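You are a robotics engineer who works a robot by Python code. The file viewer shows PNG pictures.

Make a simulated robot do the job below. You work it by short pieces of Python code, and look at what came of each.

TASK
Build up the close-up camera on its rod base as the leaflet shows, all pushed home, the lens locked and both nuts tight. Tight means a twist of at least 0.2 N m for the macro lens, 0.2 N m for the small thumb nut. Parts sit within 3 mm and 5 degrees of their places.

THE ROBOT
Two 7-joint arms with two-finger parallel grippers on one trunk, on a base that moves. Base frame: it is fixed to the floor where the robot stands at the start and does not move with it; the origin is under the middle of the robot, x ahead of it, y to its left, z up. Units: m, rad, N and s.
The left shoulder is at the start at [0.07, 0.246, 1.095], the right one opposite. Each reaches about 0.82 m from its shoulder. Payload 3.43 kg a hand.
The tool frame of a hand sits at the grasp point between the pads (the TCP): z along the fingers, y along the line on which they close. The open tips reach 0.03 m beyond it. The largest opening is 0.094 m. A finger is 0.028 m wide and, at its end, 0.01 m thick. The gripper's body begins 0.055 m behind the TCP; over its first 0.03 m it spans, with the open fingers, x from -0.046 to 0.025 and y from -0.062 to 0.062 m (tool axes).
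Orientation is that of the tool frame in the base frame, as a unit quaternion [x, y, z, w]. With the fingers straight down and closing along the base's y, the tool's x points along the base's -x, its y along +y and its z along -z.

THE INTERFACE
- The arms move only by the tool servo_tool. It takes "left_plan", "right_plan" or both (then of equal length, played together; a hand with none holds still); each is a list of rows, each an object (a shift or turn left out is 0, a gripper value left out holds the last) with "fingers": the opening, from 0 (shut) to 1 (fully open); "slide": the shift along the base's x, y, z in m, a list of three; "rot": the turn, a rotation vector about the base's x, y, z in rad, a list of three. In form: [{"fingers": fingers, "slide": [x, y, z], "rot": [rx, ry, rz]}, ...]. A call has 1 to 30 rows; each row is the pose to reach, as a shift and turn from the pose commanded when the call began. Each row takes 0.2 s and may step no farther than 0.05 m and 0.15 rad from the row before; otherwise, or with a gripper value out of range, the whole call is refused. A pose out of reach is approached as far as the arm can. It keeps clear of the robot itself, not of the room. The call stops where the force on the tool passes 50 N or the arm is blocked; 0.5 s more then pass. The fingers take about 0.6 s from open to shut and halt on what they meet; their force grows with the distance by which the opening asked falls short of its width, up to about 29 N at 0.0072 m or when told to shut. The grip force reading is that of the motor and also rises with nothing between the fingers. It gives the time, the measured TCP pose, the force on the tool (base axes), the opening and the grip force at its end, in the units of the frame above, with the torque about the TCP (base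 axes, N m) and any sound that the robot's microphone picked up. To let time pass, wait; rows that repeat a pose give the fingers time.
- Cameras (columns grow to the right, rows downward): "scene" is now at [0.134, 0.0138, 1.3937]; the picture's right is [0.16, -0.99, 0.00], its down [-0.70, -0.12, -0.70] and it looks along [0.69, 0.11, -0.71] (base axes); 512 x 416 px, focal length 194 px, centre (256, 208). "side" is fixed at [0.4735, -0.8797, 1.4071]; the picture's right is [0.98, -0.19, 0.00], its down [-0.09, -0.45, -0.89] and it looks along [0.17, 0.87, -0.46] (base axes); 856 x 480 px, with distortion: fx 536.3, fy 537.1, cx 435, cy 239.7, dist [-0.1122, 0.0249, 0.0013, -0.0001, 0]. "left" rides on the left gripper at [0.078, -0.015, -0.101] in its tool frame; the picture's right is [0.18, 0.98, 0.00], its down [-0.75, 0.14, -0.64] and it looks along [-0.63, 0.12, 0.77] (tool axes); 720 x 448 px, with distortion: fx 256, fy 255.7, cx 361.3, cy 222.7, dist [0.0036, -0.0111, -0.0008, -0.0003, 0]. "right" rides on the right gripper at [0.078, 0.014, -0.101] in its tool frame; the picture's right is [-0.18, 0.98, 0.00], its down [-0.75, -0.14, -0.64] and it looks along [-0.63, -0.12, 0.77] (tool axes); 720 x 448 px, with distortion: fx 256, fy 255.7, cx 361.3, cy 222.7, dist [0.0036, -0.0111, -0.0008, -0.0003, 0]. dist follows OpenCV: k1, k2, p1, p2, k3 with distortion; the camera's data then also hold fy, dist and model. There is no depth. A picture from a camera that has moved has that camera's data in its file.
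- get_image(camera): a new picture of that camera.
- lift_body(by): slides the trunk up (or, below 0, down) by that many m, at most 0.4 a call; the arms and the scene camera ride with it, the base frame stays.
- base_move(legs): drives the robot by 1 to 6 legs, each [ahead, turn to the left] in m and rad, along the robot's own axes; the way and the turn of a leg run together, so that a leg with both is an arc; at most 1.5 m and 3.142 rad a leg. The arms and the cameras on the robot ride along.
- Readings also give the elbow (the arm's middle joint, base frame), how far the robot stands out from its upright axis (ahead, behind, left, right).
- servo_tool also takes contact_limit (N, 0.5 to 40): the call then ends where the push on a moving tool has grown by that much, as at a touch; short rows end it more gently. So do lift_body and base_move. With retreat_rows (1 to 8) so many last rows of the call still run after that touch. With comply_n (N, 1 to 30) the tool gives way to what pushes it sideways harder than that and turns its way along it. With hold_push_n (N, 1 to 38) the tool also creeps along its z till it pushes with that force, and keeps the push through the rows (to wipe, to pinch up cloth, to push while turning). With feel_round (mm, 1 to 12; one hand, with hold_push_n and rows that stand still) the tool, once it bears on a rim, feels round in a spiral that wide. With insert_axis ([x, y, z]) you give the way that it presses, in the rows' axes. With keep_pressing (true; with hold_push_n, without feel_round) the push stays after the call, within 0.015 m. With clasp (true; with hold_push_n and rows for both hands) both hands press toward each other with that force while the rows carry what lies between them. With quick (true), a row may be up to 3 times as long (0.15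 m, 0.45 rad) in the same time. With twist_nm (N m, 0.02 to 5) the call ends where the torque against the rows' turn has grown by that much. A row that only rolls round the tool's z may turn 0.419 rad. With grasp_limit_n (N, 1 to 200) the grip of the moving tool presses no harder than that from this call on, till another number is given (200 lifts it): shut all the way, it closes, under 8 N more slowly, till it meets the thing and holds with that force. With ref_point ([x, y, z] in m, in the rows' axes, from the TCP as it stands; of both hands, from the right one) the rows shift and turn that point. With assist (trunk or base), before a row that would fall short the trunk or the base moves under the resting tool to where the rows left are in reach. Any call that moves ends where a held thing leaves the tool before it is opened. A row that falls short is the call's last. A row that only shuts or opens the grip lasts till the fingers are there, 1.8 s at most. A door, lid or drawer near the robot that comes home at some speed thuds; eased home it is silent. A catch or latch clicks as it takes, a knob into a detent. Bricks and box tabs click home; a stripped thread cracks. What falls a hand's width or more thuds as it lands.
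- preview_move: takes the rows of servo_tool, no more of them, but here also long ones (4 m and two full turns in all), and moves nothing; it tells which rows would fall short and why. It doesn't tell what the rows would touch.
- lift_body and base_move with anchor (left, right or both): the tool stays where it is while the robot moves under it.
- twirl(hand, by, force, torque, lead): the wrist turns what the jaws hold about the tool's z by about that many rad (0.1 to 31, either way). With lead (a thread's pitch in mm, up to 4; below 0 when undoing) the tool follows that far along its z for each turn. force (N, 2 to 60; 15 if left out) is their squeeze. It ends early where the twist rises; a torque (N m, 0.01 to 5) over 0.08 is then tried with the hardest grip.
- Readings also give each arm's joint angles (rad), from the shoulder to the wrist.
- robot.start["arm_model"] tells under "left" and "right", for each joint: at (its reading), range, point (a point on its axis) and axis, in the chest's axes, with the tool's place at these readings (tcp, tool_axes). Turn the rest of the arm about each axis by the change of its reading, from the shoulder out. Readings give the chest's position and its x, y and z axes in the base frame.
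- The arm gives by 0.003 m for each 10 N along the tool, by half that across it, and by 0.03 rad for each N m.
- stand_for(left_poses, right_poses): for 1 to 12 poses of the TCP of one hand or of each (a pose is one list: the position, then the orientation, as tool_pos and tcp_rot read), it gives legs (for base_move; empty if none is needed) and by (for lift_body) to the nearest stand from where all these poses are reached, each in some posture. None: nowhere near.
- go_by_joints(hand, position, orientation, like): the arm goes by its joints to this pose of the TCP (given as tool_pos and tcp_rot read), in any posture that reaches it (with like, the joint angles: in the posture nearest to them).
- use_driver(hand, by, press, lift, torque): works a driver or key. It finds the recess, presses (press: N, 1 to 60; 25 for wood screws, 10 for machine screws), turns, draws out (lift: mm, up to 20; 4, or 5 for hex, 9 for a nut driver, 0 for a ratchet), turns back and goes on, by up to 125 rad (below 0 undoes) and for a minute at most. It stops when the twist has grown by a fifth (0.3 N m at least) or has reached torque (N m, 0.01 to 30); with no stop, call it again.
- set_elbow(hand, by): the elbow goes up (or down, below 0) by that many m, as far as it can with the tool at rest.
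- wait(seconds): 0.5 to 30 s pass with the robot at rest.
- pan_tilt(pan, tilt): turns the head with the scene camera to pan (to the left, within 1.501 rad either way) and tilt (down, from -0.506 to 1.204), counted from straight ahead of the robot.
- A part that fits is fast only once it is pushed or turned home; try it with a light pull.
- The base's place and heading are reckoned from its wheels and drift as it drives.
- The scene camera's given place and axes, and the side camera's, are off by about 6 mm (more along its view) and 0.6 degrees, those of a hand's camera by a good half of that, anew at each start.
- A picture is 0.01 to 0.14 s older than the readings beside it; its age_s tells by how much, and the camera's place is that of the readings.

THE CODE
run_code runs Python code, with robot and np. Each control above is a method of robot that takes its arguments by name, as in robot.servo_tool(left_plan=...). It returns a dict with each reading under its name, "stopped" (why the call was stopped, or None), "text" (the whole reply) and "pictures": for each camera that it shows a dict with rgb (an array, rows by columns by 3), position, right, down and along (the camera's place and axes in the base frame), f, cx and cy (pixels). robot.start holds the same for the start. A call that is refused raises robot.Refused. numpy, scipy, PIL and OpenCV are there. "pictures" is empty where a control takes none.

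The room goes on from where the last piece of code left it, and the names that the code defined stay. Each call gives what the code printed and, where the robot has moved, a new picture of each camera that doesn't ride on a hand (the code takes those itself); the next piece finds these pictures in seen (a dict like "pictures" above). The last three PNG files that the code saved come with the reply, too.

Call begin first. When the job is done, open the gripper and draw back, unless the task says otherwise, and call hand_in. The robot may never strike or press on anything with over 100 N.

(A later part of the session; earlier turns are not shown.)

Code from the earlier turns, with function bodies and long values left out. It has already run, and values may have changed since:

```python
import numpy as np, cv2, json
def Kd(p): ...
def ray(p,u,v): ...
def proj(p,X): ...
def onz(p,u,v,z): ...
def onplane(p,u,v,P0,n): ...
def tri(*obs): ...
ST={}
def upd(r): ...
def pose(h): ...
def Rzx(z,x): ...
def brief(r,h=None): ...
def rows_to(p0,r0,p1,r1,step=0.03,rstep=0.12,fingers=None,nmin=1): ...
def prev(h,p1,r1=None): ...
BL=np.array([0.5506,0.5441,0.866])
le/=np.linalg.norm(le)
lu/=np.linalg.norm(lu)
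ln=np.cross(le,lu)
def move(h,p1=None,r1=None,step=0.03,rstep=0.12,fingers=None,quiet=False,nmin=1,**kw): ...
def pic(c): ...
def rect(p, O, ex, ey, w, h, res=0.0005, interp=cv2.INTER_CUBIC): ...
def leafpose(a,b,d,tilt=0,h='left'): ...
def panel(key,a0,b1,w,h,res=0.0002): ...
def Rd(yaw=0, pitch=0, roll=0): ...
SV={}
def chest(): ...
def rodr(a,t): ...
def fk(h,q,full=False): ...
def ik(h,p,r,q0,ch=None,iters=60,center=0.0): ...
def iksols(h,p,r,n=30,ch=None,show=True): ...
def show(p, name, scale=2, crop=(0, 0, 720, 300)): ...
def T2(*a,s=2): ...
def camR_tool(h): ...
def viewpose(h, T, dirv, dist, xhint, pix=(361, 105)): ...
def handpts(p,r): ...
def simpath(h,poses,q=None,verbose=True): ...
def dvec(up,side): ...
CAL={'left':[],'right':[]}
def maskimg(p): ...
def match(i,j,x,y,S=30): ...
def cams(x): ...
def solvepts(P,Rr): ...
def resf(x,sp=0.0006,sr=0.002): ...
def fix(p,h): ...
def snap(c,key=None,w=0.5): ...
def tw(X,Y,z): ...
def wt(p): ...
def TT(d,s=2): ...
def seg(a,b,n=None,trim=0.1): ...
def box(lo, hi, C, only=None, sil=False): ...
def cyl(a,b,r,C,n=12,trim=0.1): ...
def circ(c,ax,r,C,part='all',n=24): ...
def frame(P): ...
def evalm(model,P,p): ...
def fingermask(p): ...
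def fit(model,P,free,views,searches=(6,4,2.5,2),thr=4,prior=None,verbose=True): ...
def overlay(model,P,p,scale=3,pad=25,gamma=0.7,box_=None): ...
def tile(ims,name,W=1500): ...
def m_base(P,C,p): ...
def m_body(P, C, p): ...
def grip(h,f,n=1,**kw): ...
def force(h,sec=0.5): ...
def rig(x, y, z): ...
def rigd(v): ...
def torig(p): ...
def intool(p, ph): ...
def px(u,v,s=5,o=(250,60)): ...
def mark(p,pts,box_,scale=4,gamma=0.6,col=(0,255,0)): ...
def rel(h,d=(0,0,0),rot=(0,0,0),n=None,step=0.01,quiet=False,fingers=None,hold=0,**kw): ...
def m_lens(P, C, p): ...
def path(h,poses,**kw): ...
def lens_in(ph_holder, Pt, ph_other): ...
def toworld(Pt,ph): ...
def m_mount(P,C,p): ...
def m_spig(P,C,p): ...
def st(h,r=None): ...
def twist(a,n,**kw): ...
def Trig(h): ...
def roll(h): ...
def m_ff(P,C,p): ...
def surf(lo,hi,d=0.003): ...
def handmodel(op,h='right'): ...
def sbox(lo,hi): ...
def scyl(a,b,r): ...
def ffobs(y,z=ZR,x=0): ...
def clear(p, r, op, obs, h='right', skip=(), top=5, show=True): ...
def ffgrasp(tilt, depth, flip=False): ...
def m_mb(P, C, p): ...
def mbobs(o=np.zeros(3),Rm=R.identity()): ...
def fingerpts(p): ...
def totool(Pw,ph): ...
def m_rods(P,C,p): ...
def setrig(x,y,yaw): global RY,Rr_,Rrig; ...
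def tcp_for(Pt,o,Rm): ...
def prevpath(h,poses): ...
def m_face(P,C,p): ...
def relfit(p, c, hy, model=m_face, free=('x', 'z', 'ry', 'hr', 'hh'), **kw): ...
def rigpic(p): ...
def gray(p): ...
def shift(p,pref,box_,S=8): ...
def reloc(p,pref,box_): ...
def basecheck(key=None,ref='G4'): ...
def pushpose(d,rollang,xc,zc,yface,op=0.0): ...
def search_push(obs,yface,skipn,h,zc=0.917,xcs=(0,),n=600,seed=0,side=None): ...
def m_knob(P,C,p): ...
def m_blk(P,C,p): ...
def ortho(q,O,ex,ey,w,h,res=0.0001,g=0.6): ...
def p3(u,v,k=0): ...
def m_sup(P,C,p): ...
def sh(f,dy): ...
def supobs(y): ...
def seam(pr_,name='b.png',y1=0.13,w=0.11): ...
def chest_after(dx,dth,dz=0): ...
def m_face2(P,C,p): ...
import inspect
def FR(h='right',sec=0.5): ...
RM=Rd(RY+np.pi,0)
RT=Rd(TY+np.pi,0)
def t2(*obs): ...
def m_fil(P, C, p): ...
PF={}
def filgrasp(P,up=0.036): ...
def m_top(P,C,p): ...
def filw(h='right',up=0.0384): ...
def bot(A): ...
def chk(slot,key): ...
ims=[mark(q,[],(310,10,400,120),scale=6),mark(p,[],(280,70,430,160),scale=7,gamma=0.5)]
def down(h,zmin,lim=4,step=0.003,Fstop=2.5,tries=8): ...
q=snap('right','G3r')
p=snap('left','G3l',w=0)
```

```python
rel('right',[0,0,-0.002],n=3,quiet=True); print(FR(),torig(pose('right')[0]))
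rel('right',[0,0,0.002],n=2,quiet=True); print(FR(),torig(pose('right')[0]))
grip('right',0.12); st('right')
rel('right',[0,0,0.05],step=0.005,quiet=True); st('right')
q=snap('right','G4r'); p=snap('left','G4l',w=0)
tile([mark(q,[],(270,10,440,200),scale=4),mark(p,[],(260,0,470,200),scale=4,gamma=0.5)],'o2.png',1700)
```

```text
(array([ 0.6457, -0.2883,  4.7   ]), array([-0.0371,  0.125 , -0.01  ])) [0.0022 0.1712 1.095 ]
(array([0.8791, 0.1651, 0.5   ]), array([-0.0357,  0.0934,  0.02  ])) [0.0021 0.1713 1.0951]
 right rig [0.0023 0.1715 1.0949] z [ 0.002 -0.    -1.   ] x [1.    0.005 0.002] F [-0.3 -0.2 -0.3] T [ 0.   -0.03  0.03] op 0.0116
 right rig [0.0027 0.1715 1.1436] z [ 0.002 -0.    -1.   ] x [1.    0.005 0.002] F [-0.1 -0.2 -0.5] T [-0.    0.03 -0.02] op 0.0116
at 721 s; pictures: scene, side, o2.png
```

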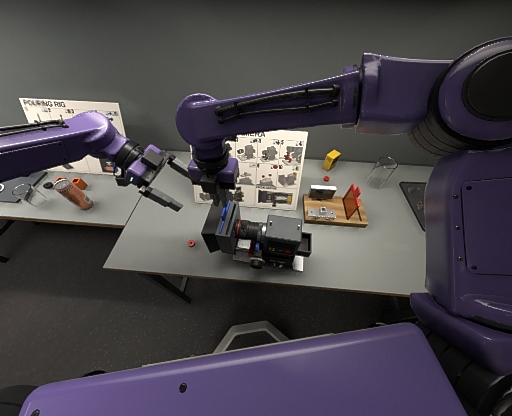

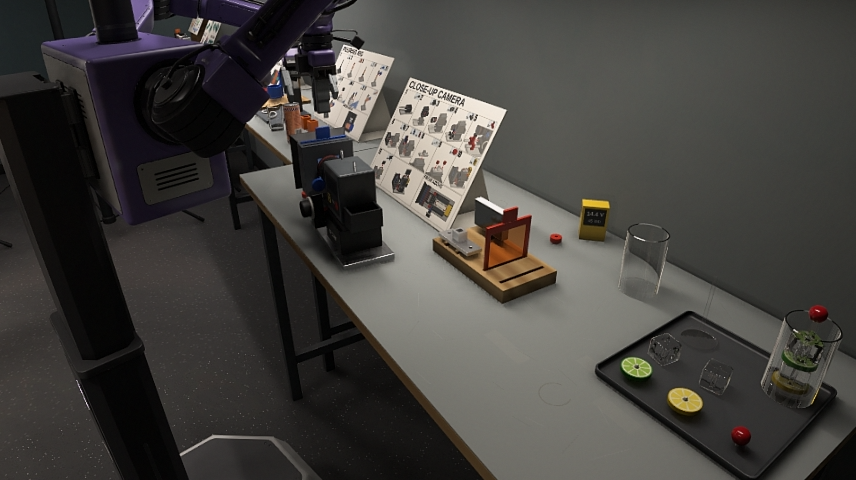

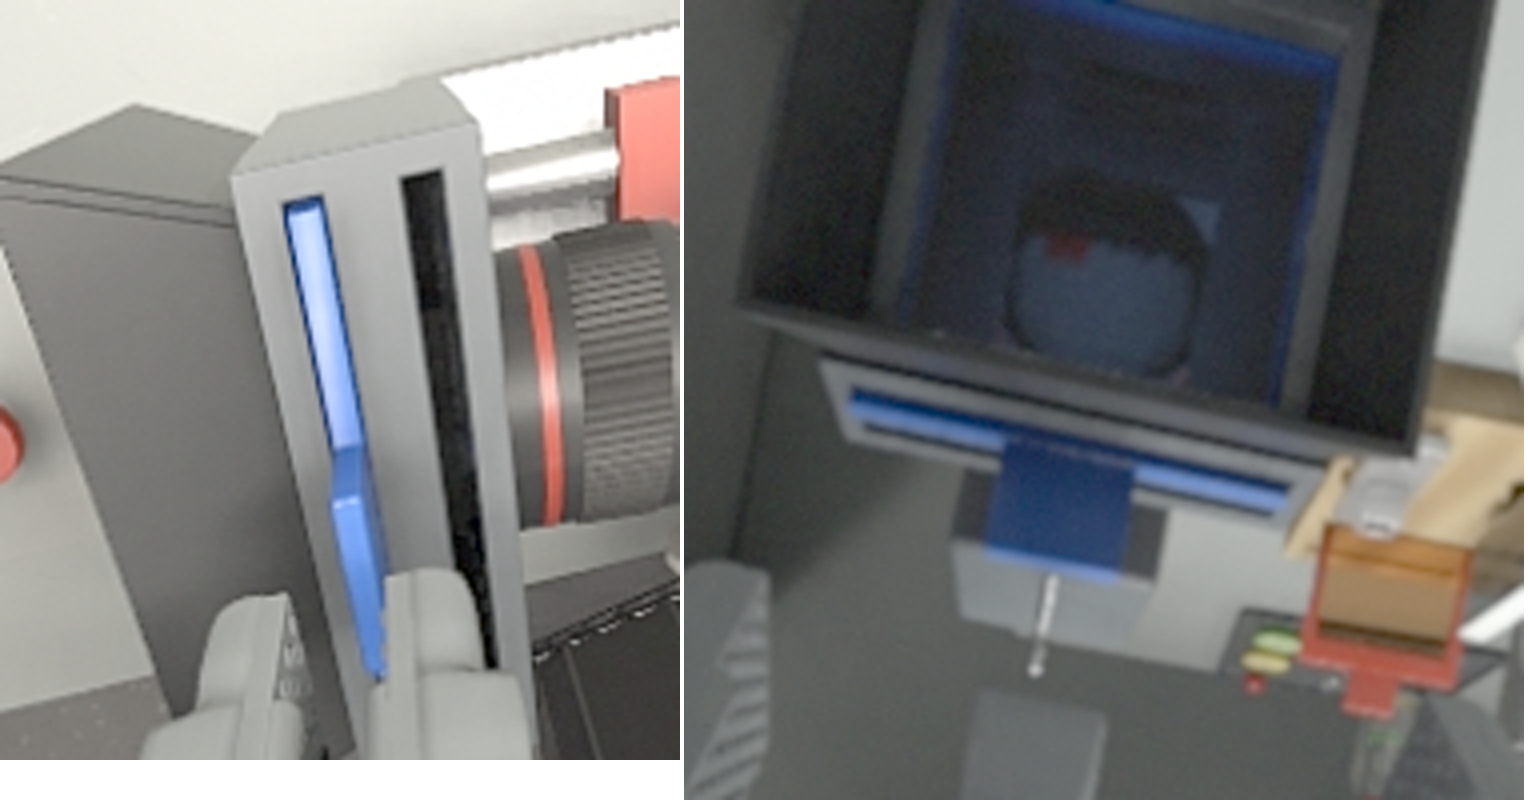

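```python
pg,rg=filgrasp(PF['r'])
path('right',[(rig(0,0.15,1.16),RM),(rig(0.03,-0.08,1.16),RM),(tw(0.68,-0.28,1.12),RT)])
move('right',pg+[0,0,0.06],rg,fingers=0.32,quiet=True)
move('right',pg+rg.apply([0,0,-0.03]),rg,step=0.01,quiet=True)
q=snap('right','F1')
P=fit(m_fil,PF['r'],['x','y','yaw'],[q],searches=(3,2,1.5))
dt=q['tq'].inv().apply(frame(P)[0]-q['tp']); print('tab in tool',dt)
tile([overlay(m_fil,P,q,scale=4)],'o.png',1900)
```

```text
t=725.8 stop=None
  right p=[0.7351, -0.0371, 1.1182] q=[0.985, 0.17, -0.001, 0.002] F=[-0.1, -0.4, -0.5] T=[-0.01, 0.0, -0.02] op=0.0116 g=0.1 j=[2.426, 1.211, 0.757, 1.707, -0.703, -1.88, -1.923]
  >> right joints allow a turn about the tool's z of: [6.283, -1.222]
   elbow [0.5226, -0.2948, 1.308] rig [ 0.1788 -0.2381  1.1182]
n [144] mad 0.25 x=0.7771(0.1) y=-0.0325(0.0) yaw=0.3585(1.8)
tab in tool [0.0005 0.0007 0.0663]
at 729 s; pictures: scene, side, o.png
```

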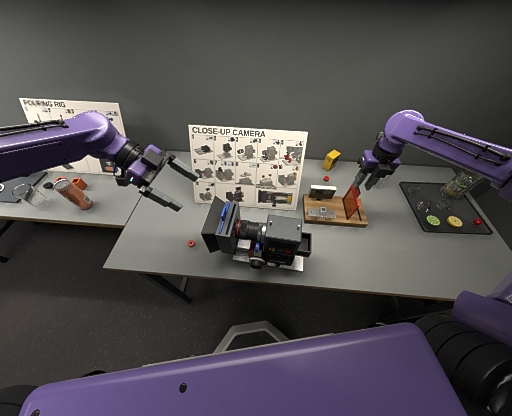

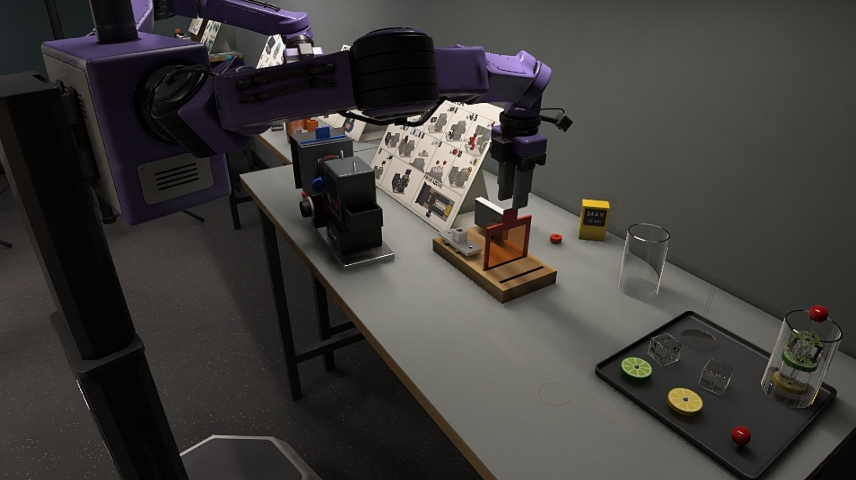

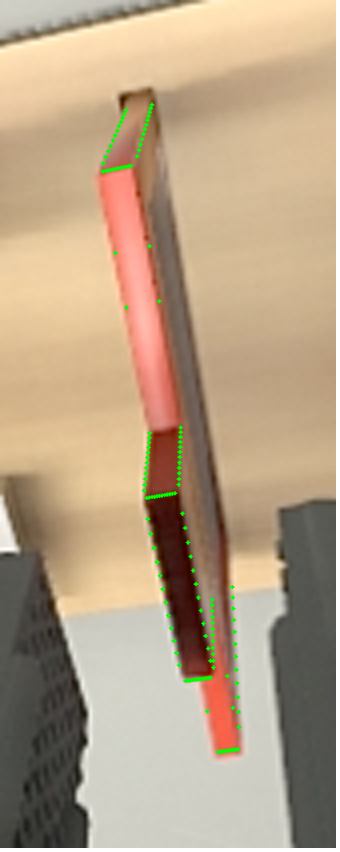

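```python
pg2=pg+rg.apply([-0.0005,0.0003,-0.001])
move('right',pg2,rg,step=0.006,quiet=True,contact_limit=6); st('right')
grip('right',0.15); grip('right',0.0); st('right')
rel('right',rg.apply([0,0,-0.035]),step=0.003,quiet=True,contact_limit=8); st('right')
assert 0.003<ST['right_opening']<0.006 and pose('right')[0][2]>1.045
p0,r0=pose('right')
move('right',[p0[0],p0[1],1.19],RT,step=0.02,quiet=True)
path('right',[(rig(0.12,-0.22,1.235),RM),(rig(0.02,-0.1,1.245),RM),(rig(0.002,0.150,1.245),RM)])
move('right',rig(0.002,0.1522,1.21),RM,step=0.006,quiet=True); st('right')
q=snap('right','F4'); p=snap('left','S2',w=0)
P0=filw(); P0['hv']=0.114
A=fit(m_fil,P0,['x','y','z','ry','rx'],[q,p],searches=(3,2,1.5),thr=2.5); print(bot(A))
AR=fit(m_fil,A,['x','y','rx','ry'],[q],searches=(2,1.5),thr=2.5); print('R',bot(AR))
FT=totool(AR,q); print(frame(FT)[0],(frame(FT)[1]*Rd(np.pi,0)).as_rotvec())
chk('s1','G1')
```

```text
right rig [ 0.22   -0.2464  1.0157] z [-0.003  0.028 -1.   ] x [ 0.996  0.086 -0.001] F [0.9 0.1 0.3] T [-0.02  0.01 -0.02] op 0.0306
 right rig [ 0.2191 -0.2471  1.0154] z [-0.005  0.033 -0.999] x [ 0.996  0.088 -0.002] F [-0.6  1.9  0. ] T [ 0.17  0.05 -0.05] op 0.0045
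 right rig [ 0.2201 -0.2482  1.051 ] z [-0.004  0.026 -1.   ] x [ 0.996  0.088 -0.001] F [ 0.2  0.2 -1.5] T [ 0.01 -0.01 -0.04] op 0.0044
t=742.2 stop=None
  right p=[0.4565, 0.2885, 1.2469] q=[0.99, 0.141, 0.0, 0.001] F=[0.3, -0.1, -1.3] T=[-0.02, 0.01, 0.01] op=0.0044 g=29.1 j=[2.428, 0.211, 1.168, 1.541, -0.171, -1.791, -1.171]
  >> right joints allow a turn about the tool's z of: [4.887, -2.793]
   elbow [0.4804, -0.0469, 1.445] rig [0.0003 0.1515 1.2469]
 right rig [0.0029 0.1516 1.2104] z [-0.002 -0.002 -1.   ] x [ 1.    -0.005 -0.002] F [ 0.5  0.5 -1.3] T [-0.01 -0.02  0.02] op 0.0044
n [67, 31] mad 0.24 x=0.4589(0.1) y=0.2891(0.1) z=1.1700(0.2) ry=0.0008(1.2) rx=0.0044(1.5)
[[-0.0489  0.1518  1.0561]
 [ 0.0026  0.1517  1.056 ]
 [ 0.0541  0.1515  1.0559]]
n [67] mad 0.23 x=0.4589(0.1) y=0.2891(0.1) rx=0.0043(1.5) ry=0.0007(1.1)
R [[-0.0489  0.1518  1.056 ]
 [ 0.0026  0.1517  1.056 ]
 [ 0.0541  0.1515  1.0559]]
[0.0002 0.     0.0404] [ 0.0048  0.0016 -0.0015]
R [ 0.0029 -0.0003  0.0051] ends dy [-0.0003 -0.0002]  L [ 0.0013 -0.0005  0.0044] ends dz -0.0011 axis [ 0.0016 -0.0026  1.    ]
at 745 s; pictures: scene, side, o2.png
```

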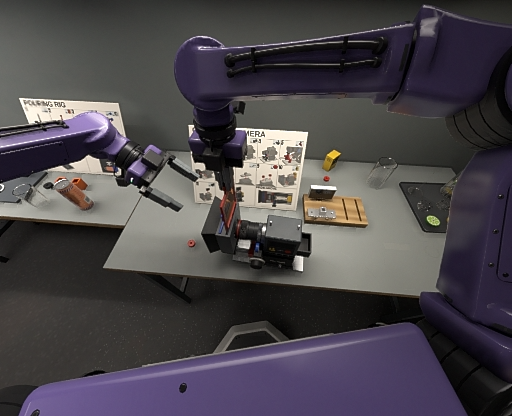

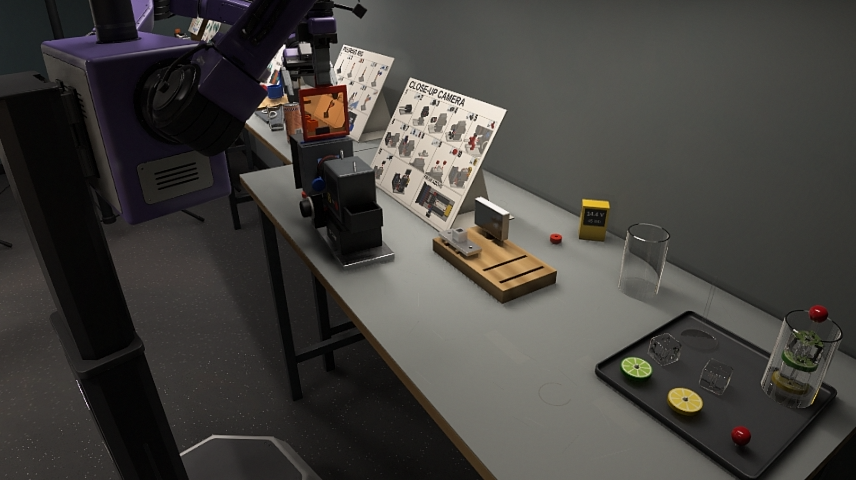

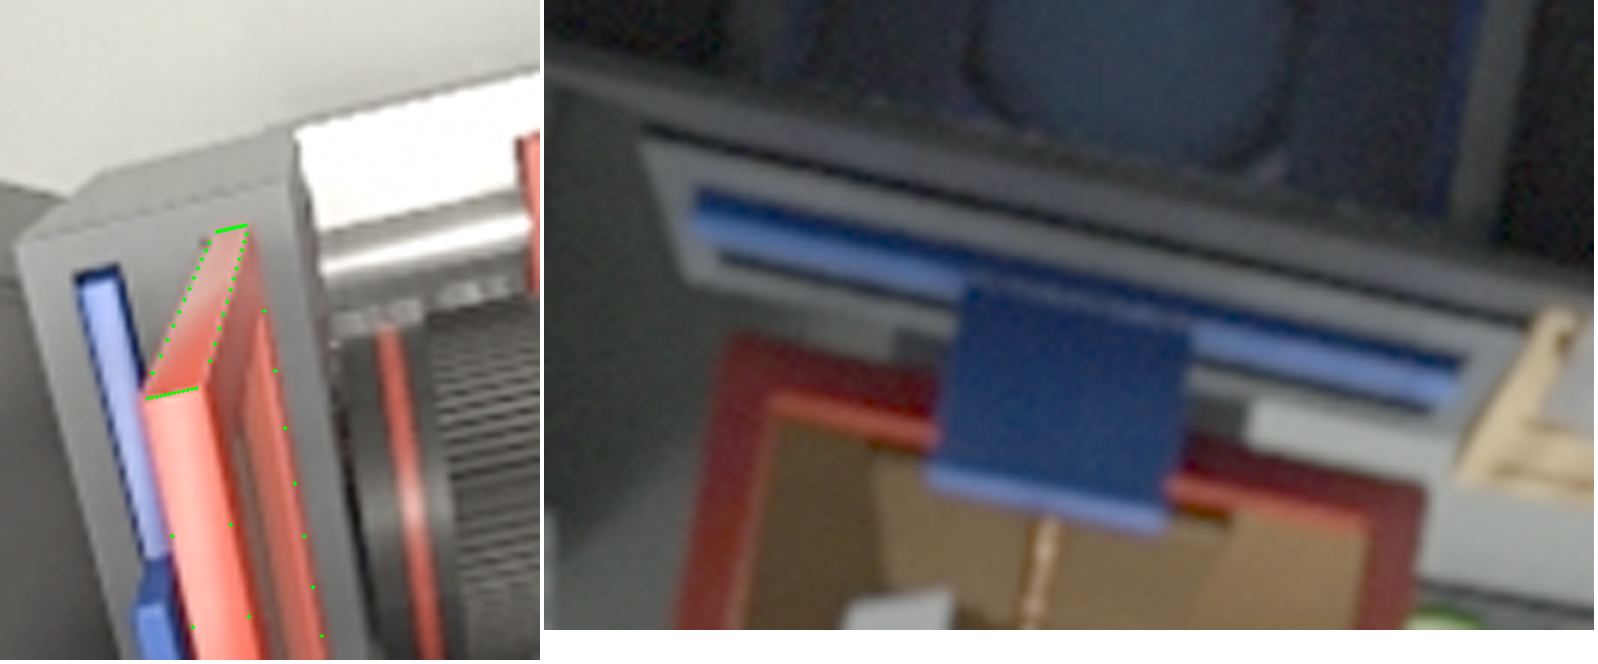

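```python
q=SV['G1r']; p=SV['G1l']
P0=filw(up=0.0372); P0['hv']=0.108
A2=fit(m_fil,P0,['x','y','z','ry','rx','hv'],[q,p],searches=(3,2,1.5),thr=2.5); print(bot(A2))
tile([overlay(m_fil,A,p,scale=5,gamma=0.5,box_=(270,70,430,270)),overlay(m_fil,A2,p,scale=5,gamma=0.5,box_=(270,70,430,270))],'o2.png',1900)
```

```text
n [68, 32] mad 0.24 x=0.4587(0.2) y=0.2891(0.1) z=1.1689(1.4) ry=-0.0058(2.6) rx=0.0027(1.5) hv=0.1068(1.4)
[[-0.0485  0.1516  1.0619]
 [ 0.003   0.1514  1.0621]
 [ 0.0545  0.1512  1.0623]]
at 745 s; pictures: o2.png
```

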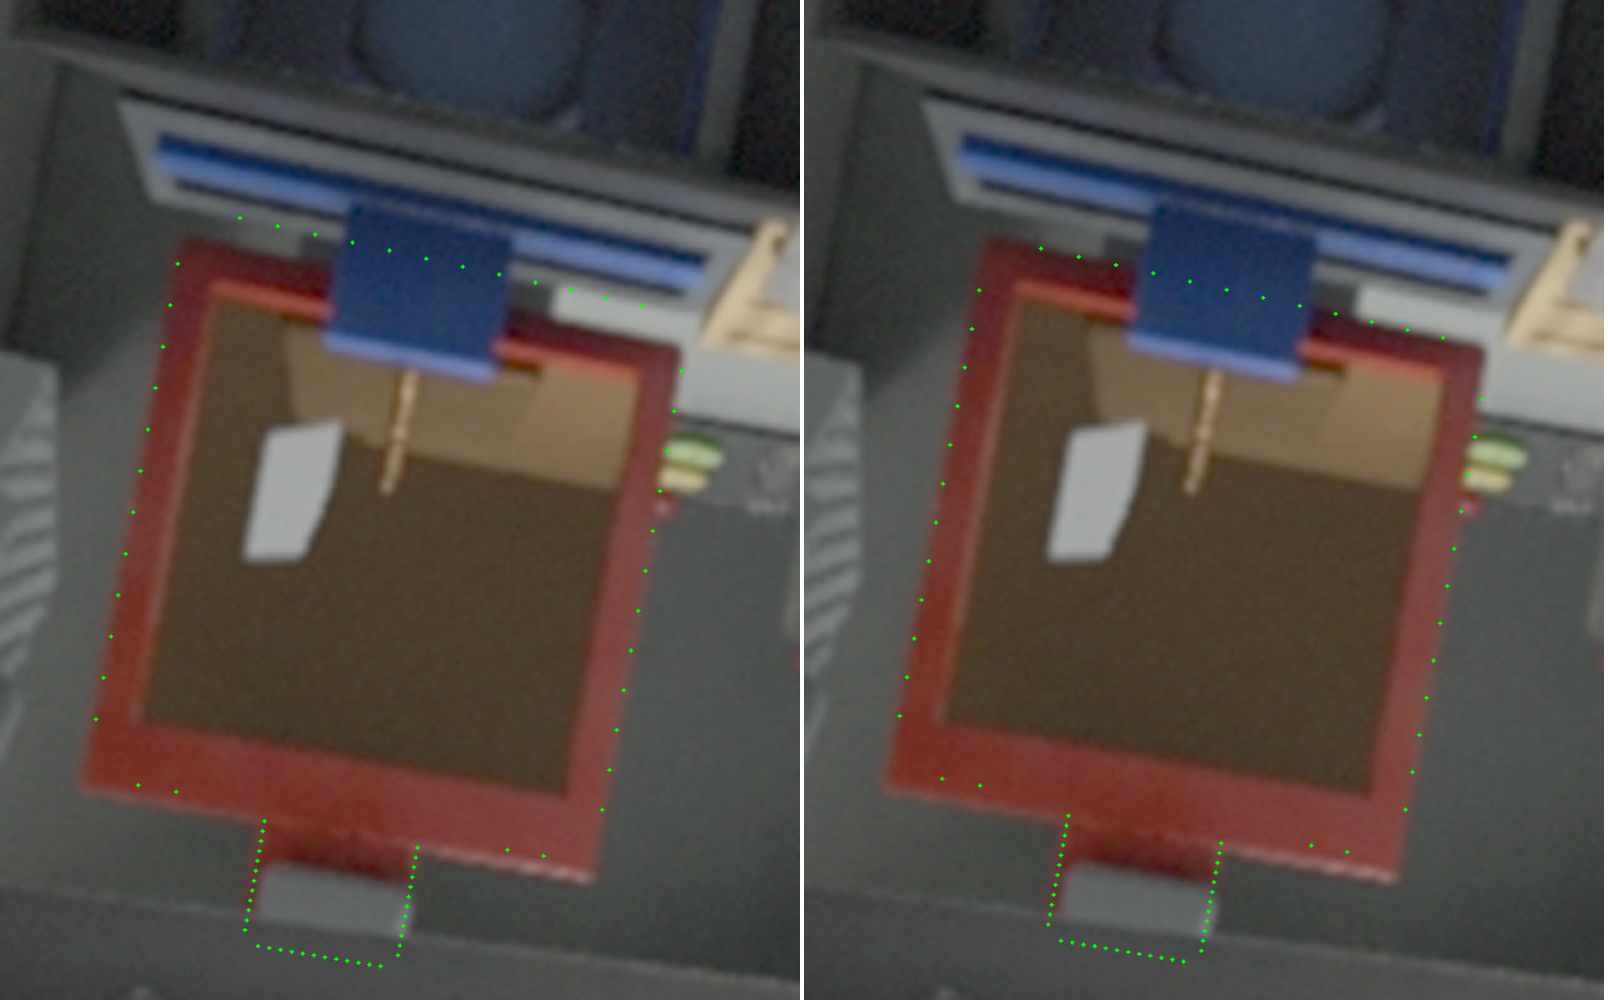

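```python
P0=filw(up=0.037); P0['hv']=0.111
A2=fit(m_fil,P0,['x','y','z','ry','rx','hv'],[q,p],searches=(2,1.5),thr=2.5); print(bot(A2))
FT=totool(A2,q)
rel('right',rigd([-0.0017,0.0004,-0.008]),rot=rigd([-0.002,-0.002,0.002]),n=6,quiet=True); st('right')
chk('s1','G1')
```

```text
n [69, 32] mad 0.16 x=0.4588(0.2) y=0.2891(0.1) z=1.1697(1.3) ry=-0.0040(2.4) rx=0.0029(1.4) hv=0.1076(1.4)
[[-0.0486  0.1516  1.0619]
 [ 0.0029  0.1514  1.062 ]
 [ 0.0544  0.1513  1.0621]]
 right rig [0.0026 0.1522 1.2031] z [-0.002 -0.002 -1.   ] x [ 1.    -0.003 -0.002] F [-0.1  1.2 -0.6] T [-0.01  0.01  0.  ] op 0.0044
R [0.0013 0.     0.0022] ends dy [-0.0002  0.0004]  L [0.0001 0.0015 0.0008] ends dz -0.0001 axis [-0.0039  0.0006  1.    ]
at 747 s; pictures: scene, side, o2.png
```

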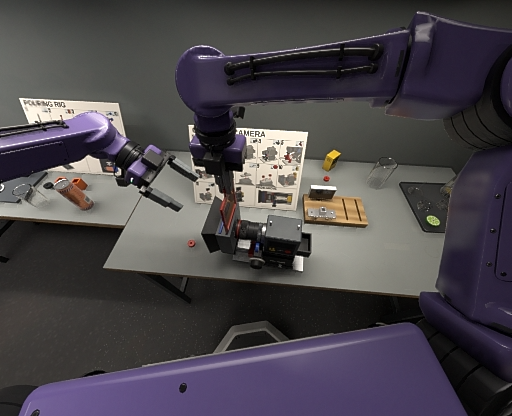

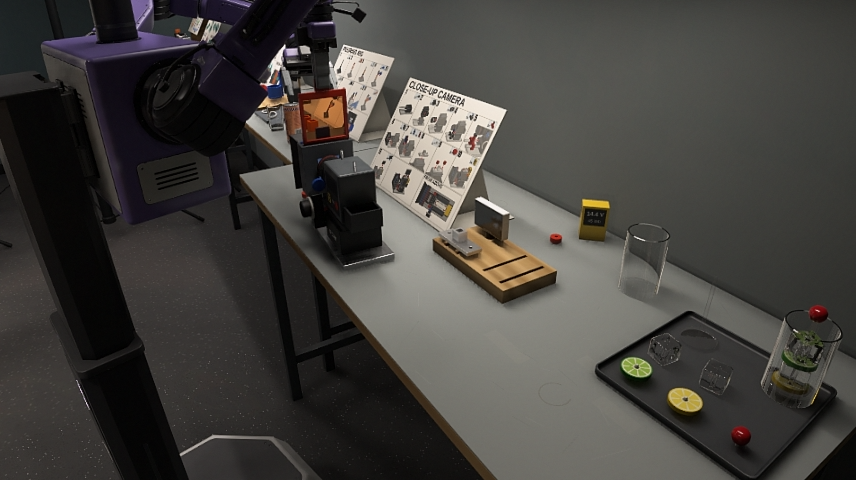

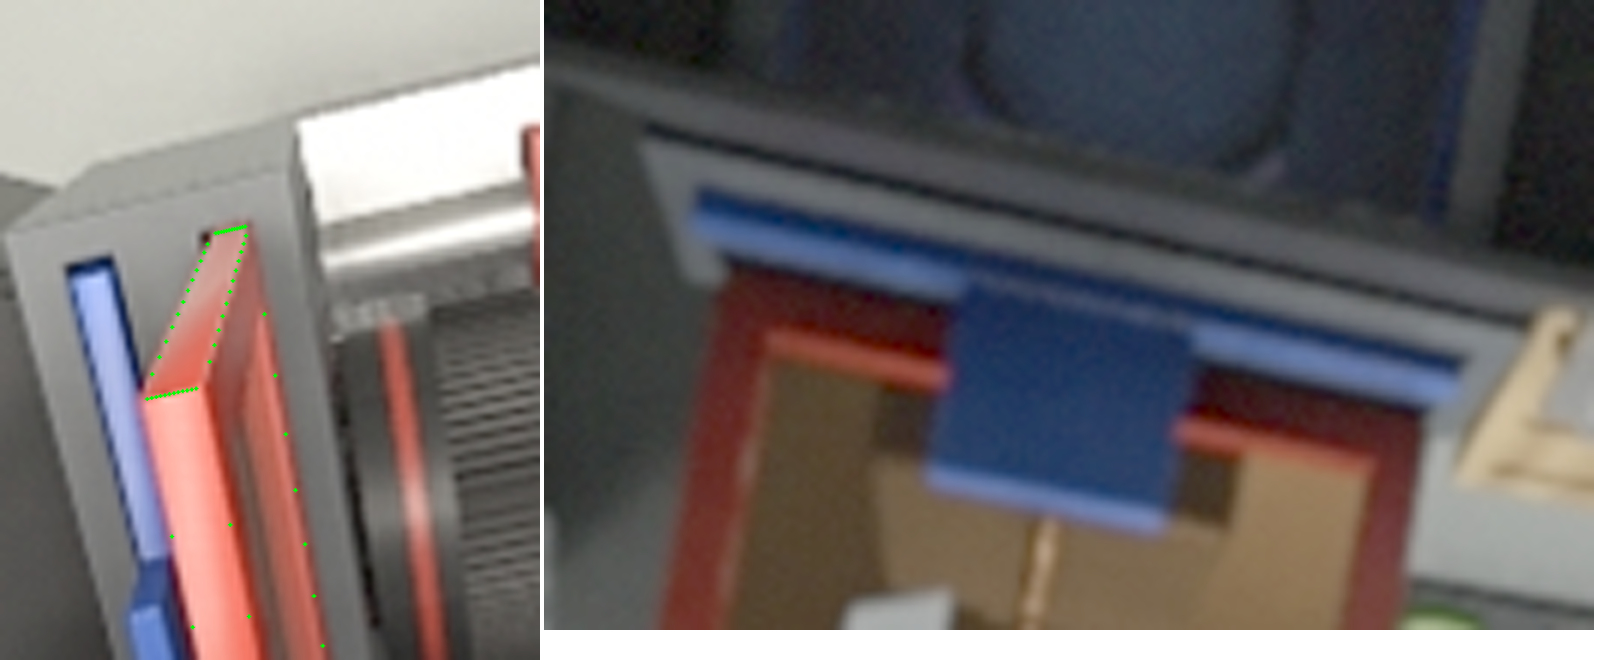

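```python
rel('right',rigd([-0.0008,0.0002,0]),n=2,quiet=True)
rel('right',[0,0,-0.015],step=0.001,contact_limit=3)
print(FR())
q=snap('right','G2r'); p=snap('left','G2l',w=0)
tile([mark(q,[],(310,10,400,120),scale=6),mark(p,[],(280,70,430,160),scale=7,gamma=0.5)],'o2.png',1900)
```

```text
t=750.8 stop=None
  right p=[0.4556, 0.2898, 1.187] q=[0.991, 0.137, -0.001, 0.001] F=[0.4, -0.2, -0.7] T=[0.02, 0.05, 0.02] op=0.0044 g=29.2 j=[2.36, 0.216, 1.124, 1.644, -0.318, -1.616, -1.19]
  >> right joints allow a turn about the tool's z of: [3.142, -2.793]
   rig [-0.0002  0.153   1.187 ] Frig [ 0.3 -0.3 -0.7]
(array([-0.6319, -0.0277, -0.6   ]), array([0.011 , 0.0385, 0.01  ]))
at 752 s; pictures: scene, side, o2.png
```

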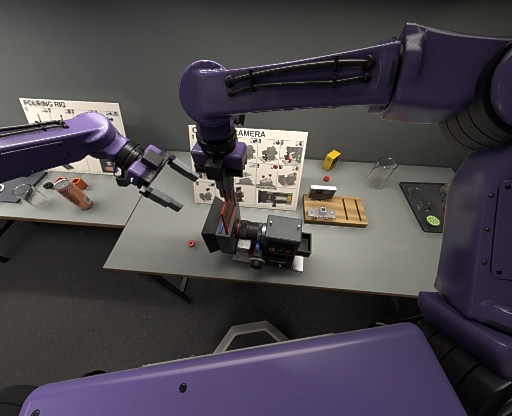

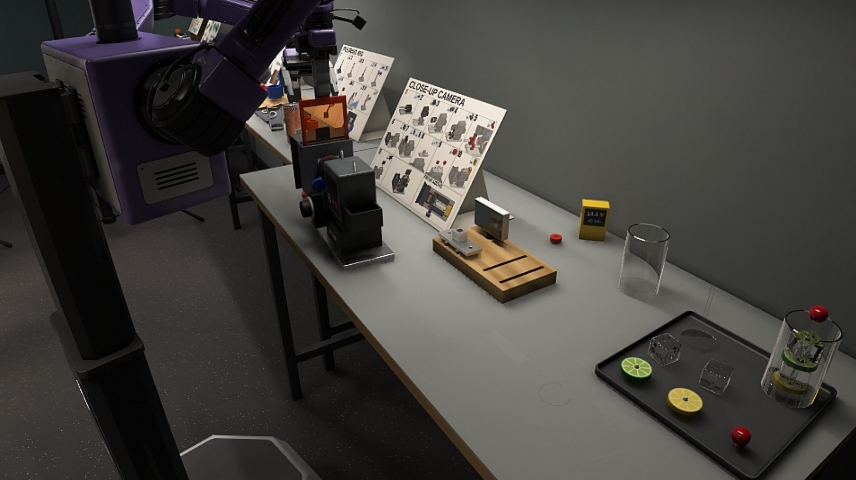

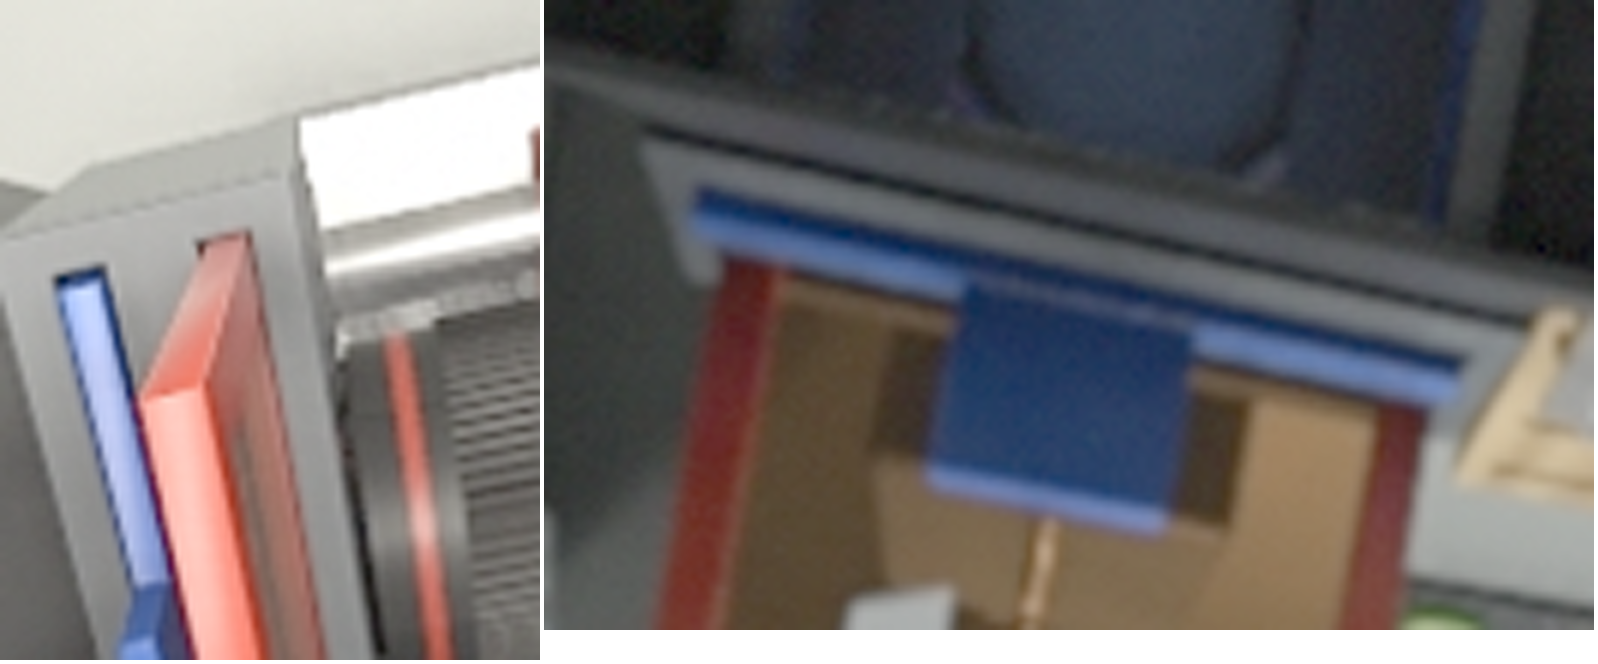

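```python
r=down('right',1.122)
r=down('right',1.083,lim=4,step=0.0013)
q=snap('right','G3r'); p=snap('left','G3l',w=0)
tile([mark(q,[],(270,10,440,200),scale=4),mark(p,[],(260,0,470,200),scale=4,gamma=0.5)],'o2.png',1700)
```

```text
z [-0.0001  0.1529  1.1236] [ 0.5 -0.5 -0.9] [-0.02  0.01 -0.02] 
  z [0.0005 0.1518 1.1205] [ 0.2  0.9 -1.1] [-0.02  0.01 -0.02] 
t=763.8 stop=stopped in row 24 (right hand): the force on the tool changed by as much as was asked; the commanded pose now lies on the row's line, as far along as the tool got
  right p=[0.4572, 0.2896, 1.0927] q=[0.991, 0.136, 0.0, 0.001] F=[0.6, 0.6, 0.6] T=[0.04, 0.03, -0.03] op=0.0044 g=28.9 j=[2.218, 0.199, 1.054, 1.738, -0.557, -1.393, -1.194]
  >> right joints allow a turn about the tool's z of: [2.793, -2.793] | stopped in row 24 (right hand): the force on the tool changed by as much as was asked; the commanded pose now lies on the row's line, as far along as the tool got
   rig [0.0013 0.1523 1.0927] Frig [0.7 0.4 0.6]
  z [0.0013 0.1523 1.0927] [-0.4 -0.3 -0.1] [-0.02 -0.03  0.02] 
t=765.6 stop=stopped in row 4 (right hand): the force on the tool changed by as much as was asked; the commanded pose now lies on the row's line, as far along as the tool got
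  right p=[0.4571, 0.2898, 1.0927] q=[0.991, 0.136, 0.0, 0.002] F=[0.0, -0.4, 0.0] T=[-0.01, 0.02, -0.03] op=0.0044 g=28.3 j=[2.22, 0.197, 1.052, 1.737, -0.555, -1.393, -1.194]
  >> right joints allow a turn about the tool's z of: [2.793, -2.793] | stopped in row 4 (right hand): the force on the tool changed by as much as was asked; the commanded pose now lies on the row's line, as far along as the tool got
   rig [0.0012 0.1526 1.0927] Frig [-0.1 -0.4  0. ]
  z [0.0012 0.1526 1.0927] [-0.5 -0.2  1.2] [-0.   -0.01  0.01]
at 767 s; pictures: scene, side, o2.png
```

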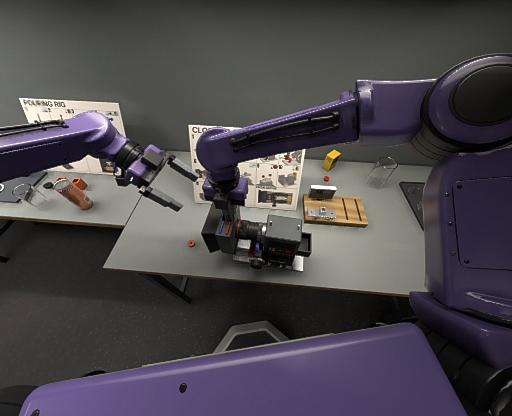

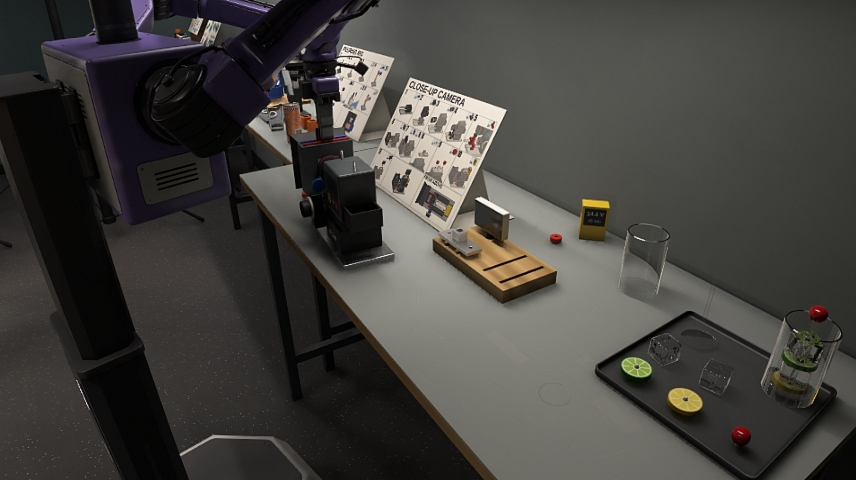

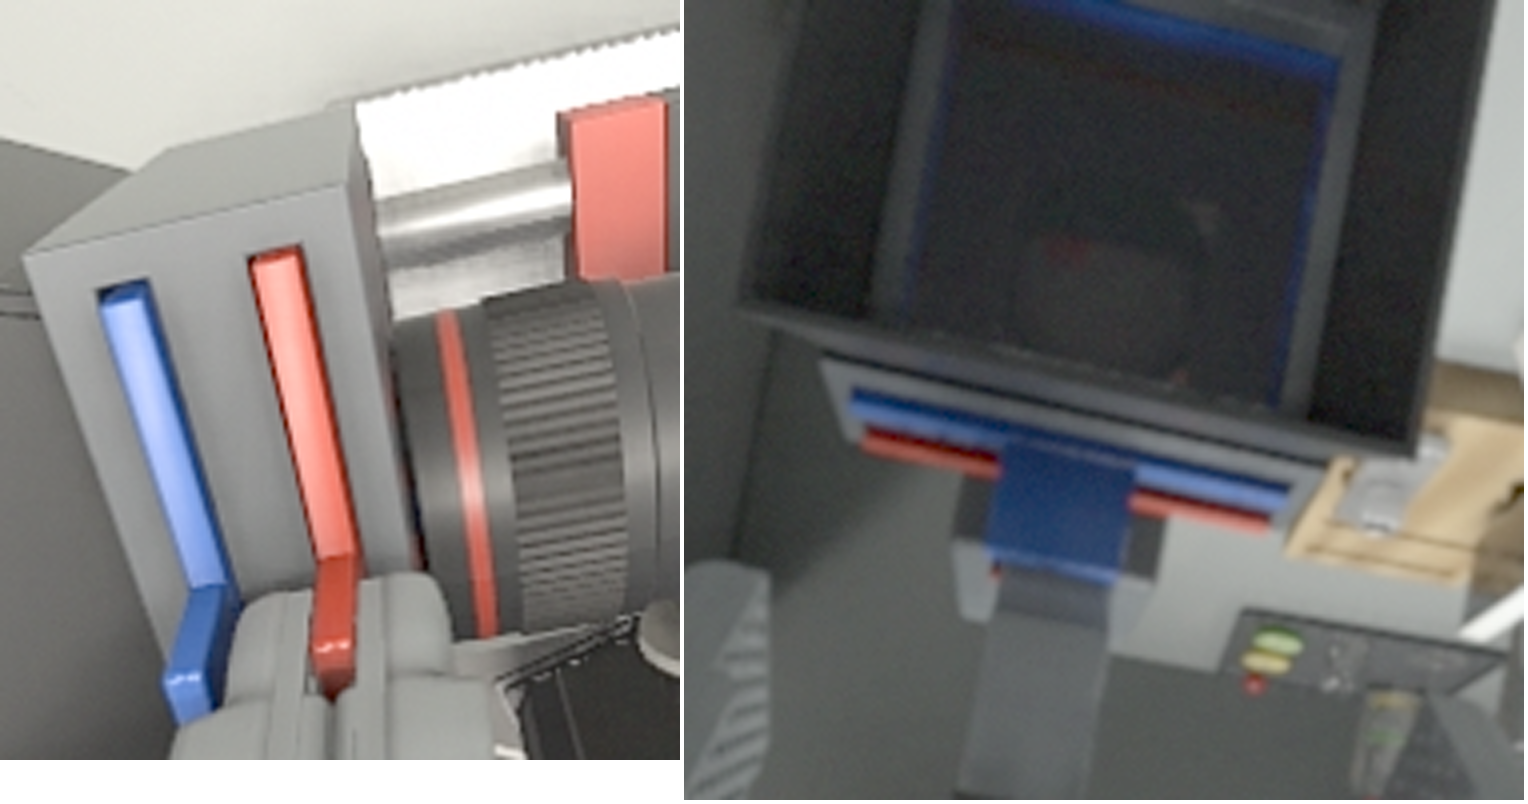

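```python
grip('right',0.092); st('right')
rel('right',[0,0,0.05],step=0.004,quiet=True,contact_limit=5); st('right')
q=snap('right','G4r'); p=snap('left','G4l',w=0)
tile([mark(q,[],(270,10,440,200),scale=4),mark(p,[],(260,0,470,200),scale=4,gamma=0.5)],'o2.png',1700)
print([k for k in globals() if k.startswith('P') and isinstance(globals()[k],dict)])
```

```text
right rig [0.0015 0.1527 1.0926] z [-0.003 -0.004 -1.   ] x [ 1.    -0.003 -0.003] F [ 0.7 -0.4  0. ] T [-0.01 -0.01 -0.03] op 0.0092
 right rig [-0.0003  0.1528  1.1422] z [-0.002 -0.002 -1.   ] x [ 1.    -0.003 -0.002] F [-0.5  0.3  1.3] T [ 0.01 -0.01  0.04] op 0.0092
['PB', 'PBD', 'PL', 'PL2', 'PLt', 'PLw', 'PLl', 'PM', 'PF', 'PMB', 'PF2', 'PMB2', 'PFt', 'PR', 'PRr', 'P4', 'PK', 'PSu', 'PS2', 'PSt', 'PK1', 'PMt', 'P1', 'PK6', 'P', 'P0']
at 771 s; pictures: scene, side, o2.png
```

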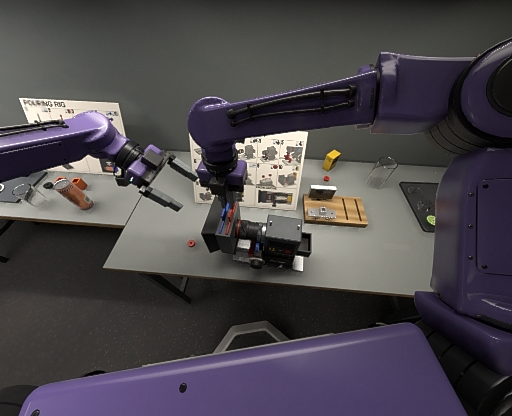

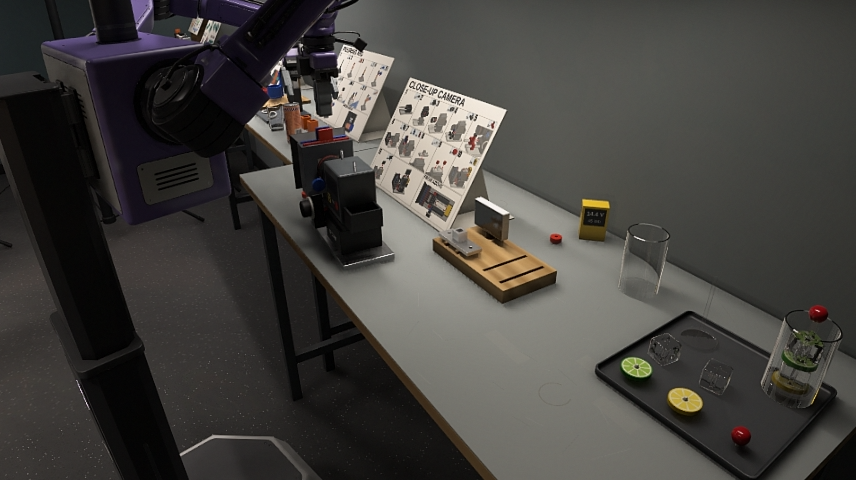

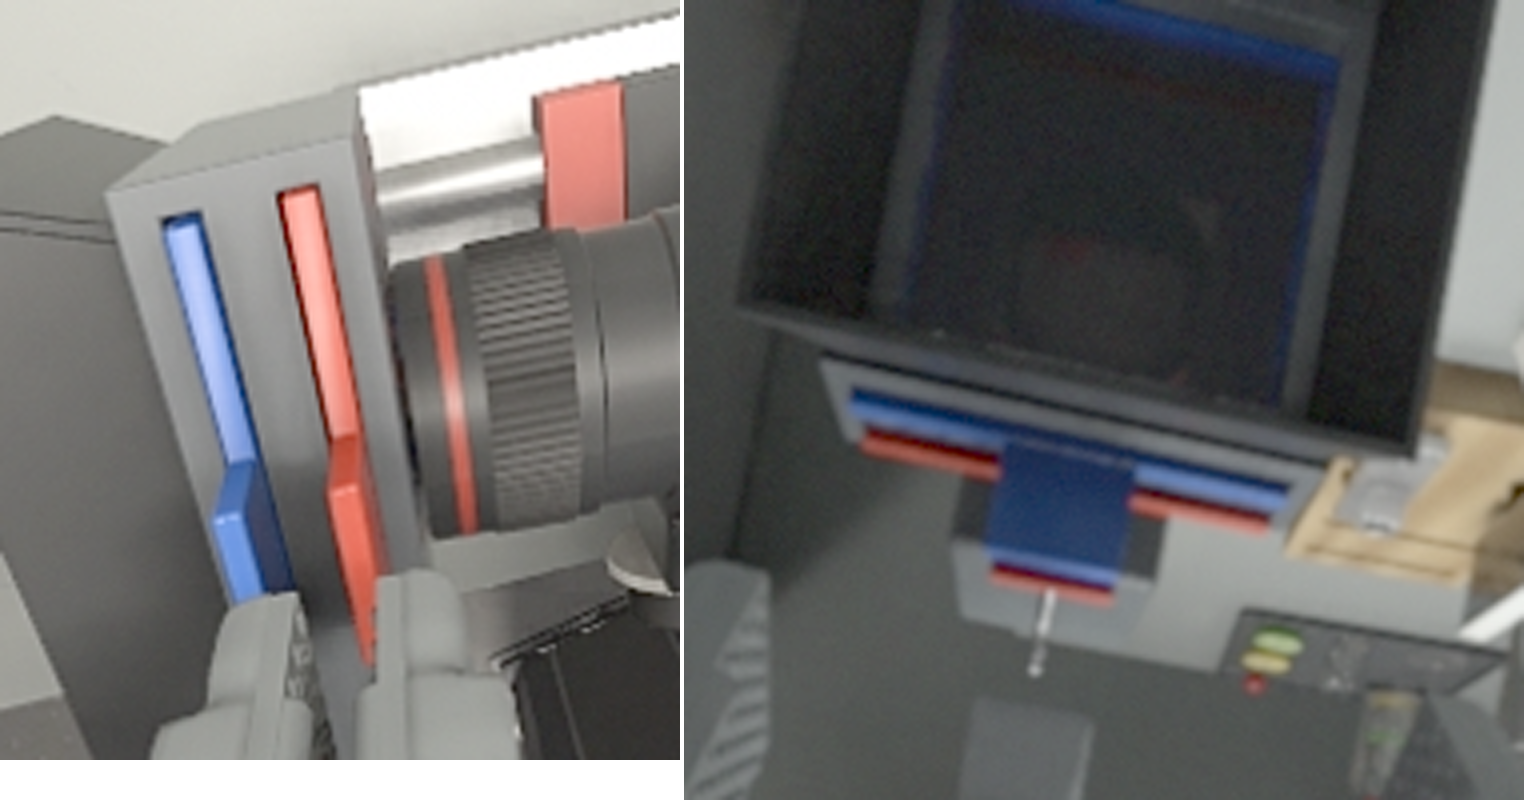

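```python
print(type(CAL), CAL.keys() if isinstance(CAL,dict) else '', len(CAL['right']))
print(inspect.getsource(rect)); print(BL,le,lu,ln)
ims=[]
for i,p in enumerate(CAL['right']):
    im=p['rgb'] if isinstance(p,dict) else p[0]['rgb']
    ims.append(cv2.resize(im,(360,224)))
tile(ims,'o2.png',1900)
```

```text
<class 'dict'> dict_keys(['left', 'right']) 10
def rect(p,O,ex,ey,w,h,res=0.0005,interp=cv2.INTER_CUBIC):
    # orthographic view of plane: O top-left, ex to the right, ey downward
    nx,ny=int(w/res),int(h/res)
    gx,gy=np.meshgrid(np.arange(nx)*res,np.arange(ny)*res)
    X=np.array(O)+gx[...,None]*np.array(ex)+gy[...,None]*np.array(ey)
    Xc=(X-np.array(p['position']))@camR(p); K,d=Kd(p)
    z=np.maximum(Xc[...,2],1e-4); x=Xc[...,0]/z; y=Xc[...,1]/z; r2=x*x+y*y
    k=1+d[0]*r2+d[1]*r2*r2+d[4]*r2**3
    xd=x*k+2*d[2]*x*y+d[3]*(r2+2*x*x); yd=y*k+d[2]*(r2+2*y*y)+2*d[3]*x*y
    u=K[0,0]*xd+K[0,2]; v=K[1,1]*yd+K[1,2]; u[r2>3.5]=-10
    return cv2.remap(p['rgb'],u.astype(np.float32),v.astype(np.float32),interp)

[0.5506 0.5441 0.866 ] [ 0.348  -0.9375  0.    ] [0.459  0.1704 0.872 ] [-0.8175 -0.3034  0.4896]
at 771 s; pictures: o2.png
```

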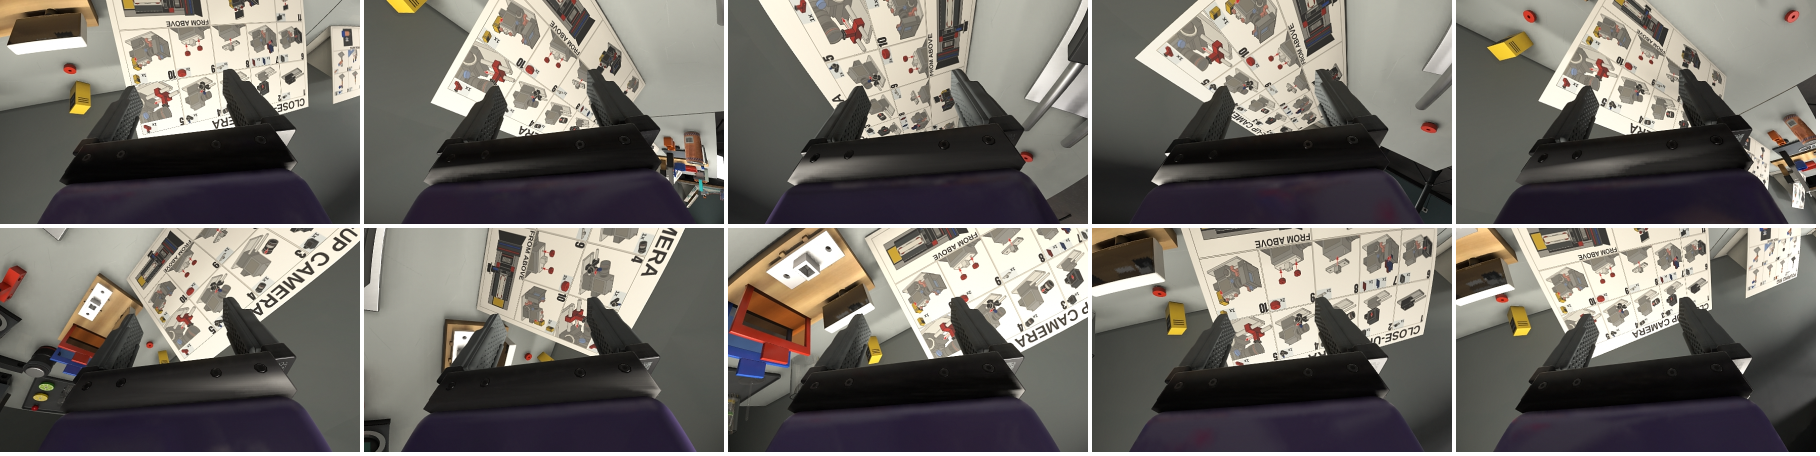

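```python
def leaf(p,u0,u1,v0,v1,res=0.00015): return rect(p,BL+le*u0+lu*v1,le,-lu,u1-u0,v1-v0,res)
C=CAL['right']
tile([leaf(C[8],0.16,0.43,0.09,0.19),leaf(C[3],0.16,0.43,0.09,0.19)],'o2.png',1900)
tile([leaf(C[2],0.16,0.43,0.0,0.10),leaf(C[6],0.16,0.43,0.0,0.10)],'o3.png',1900)
```

```text
at 771 s; pictures: o2.png, o3.png
```

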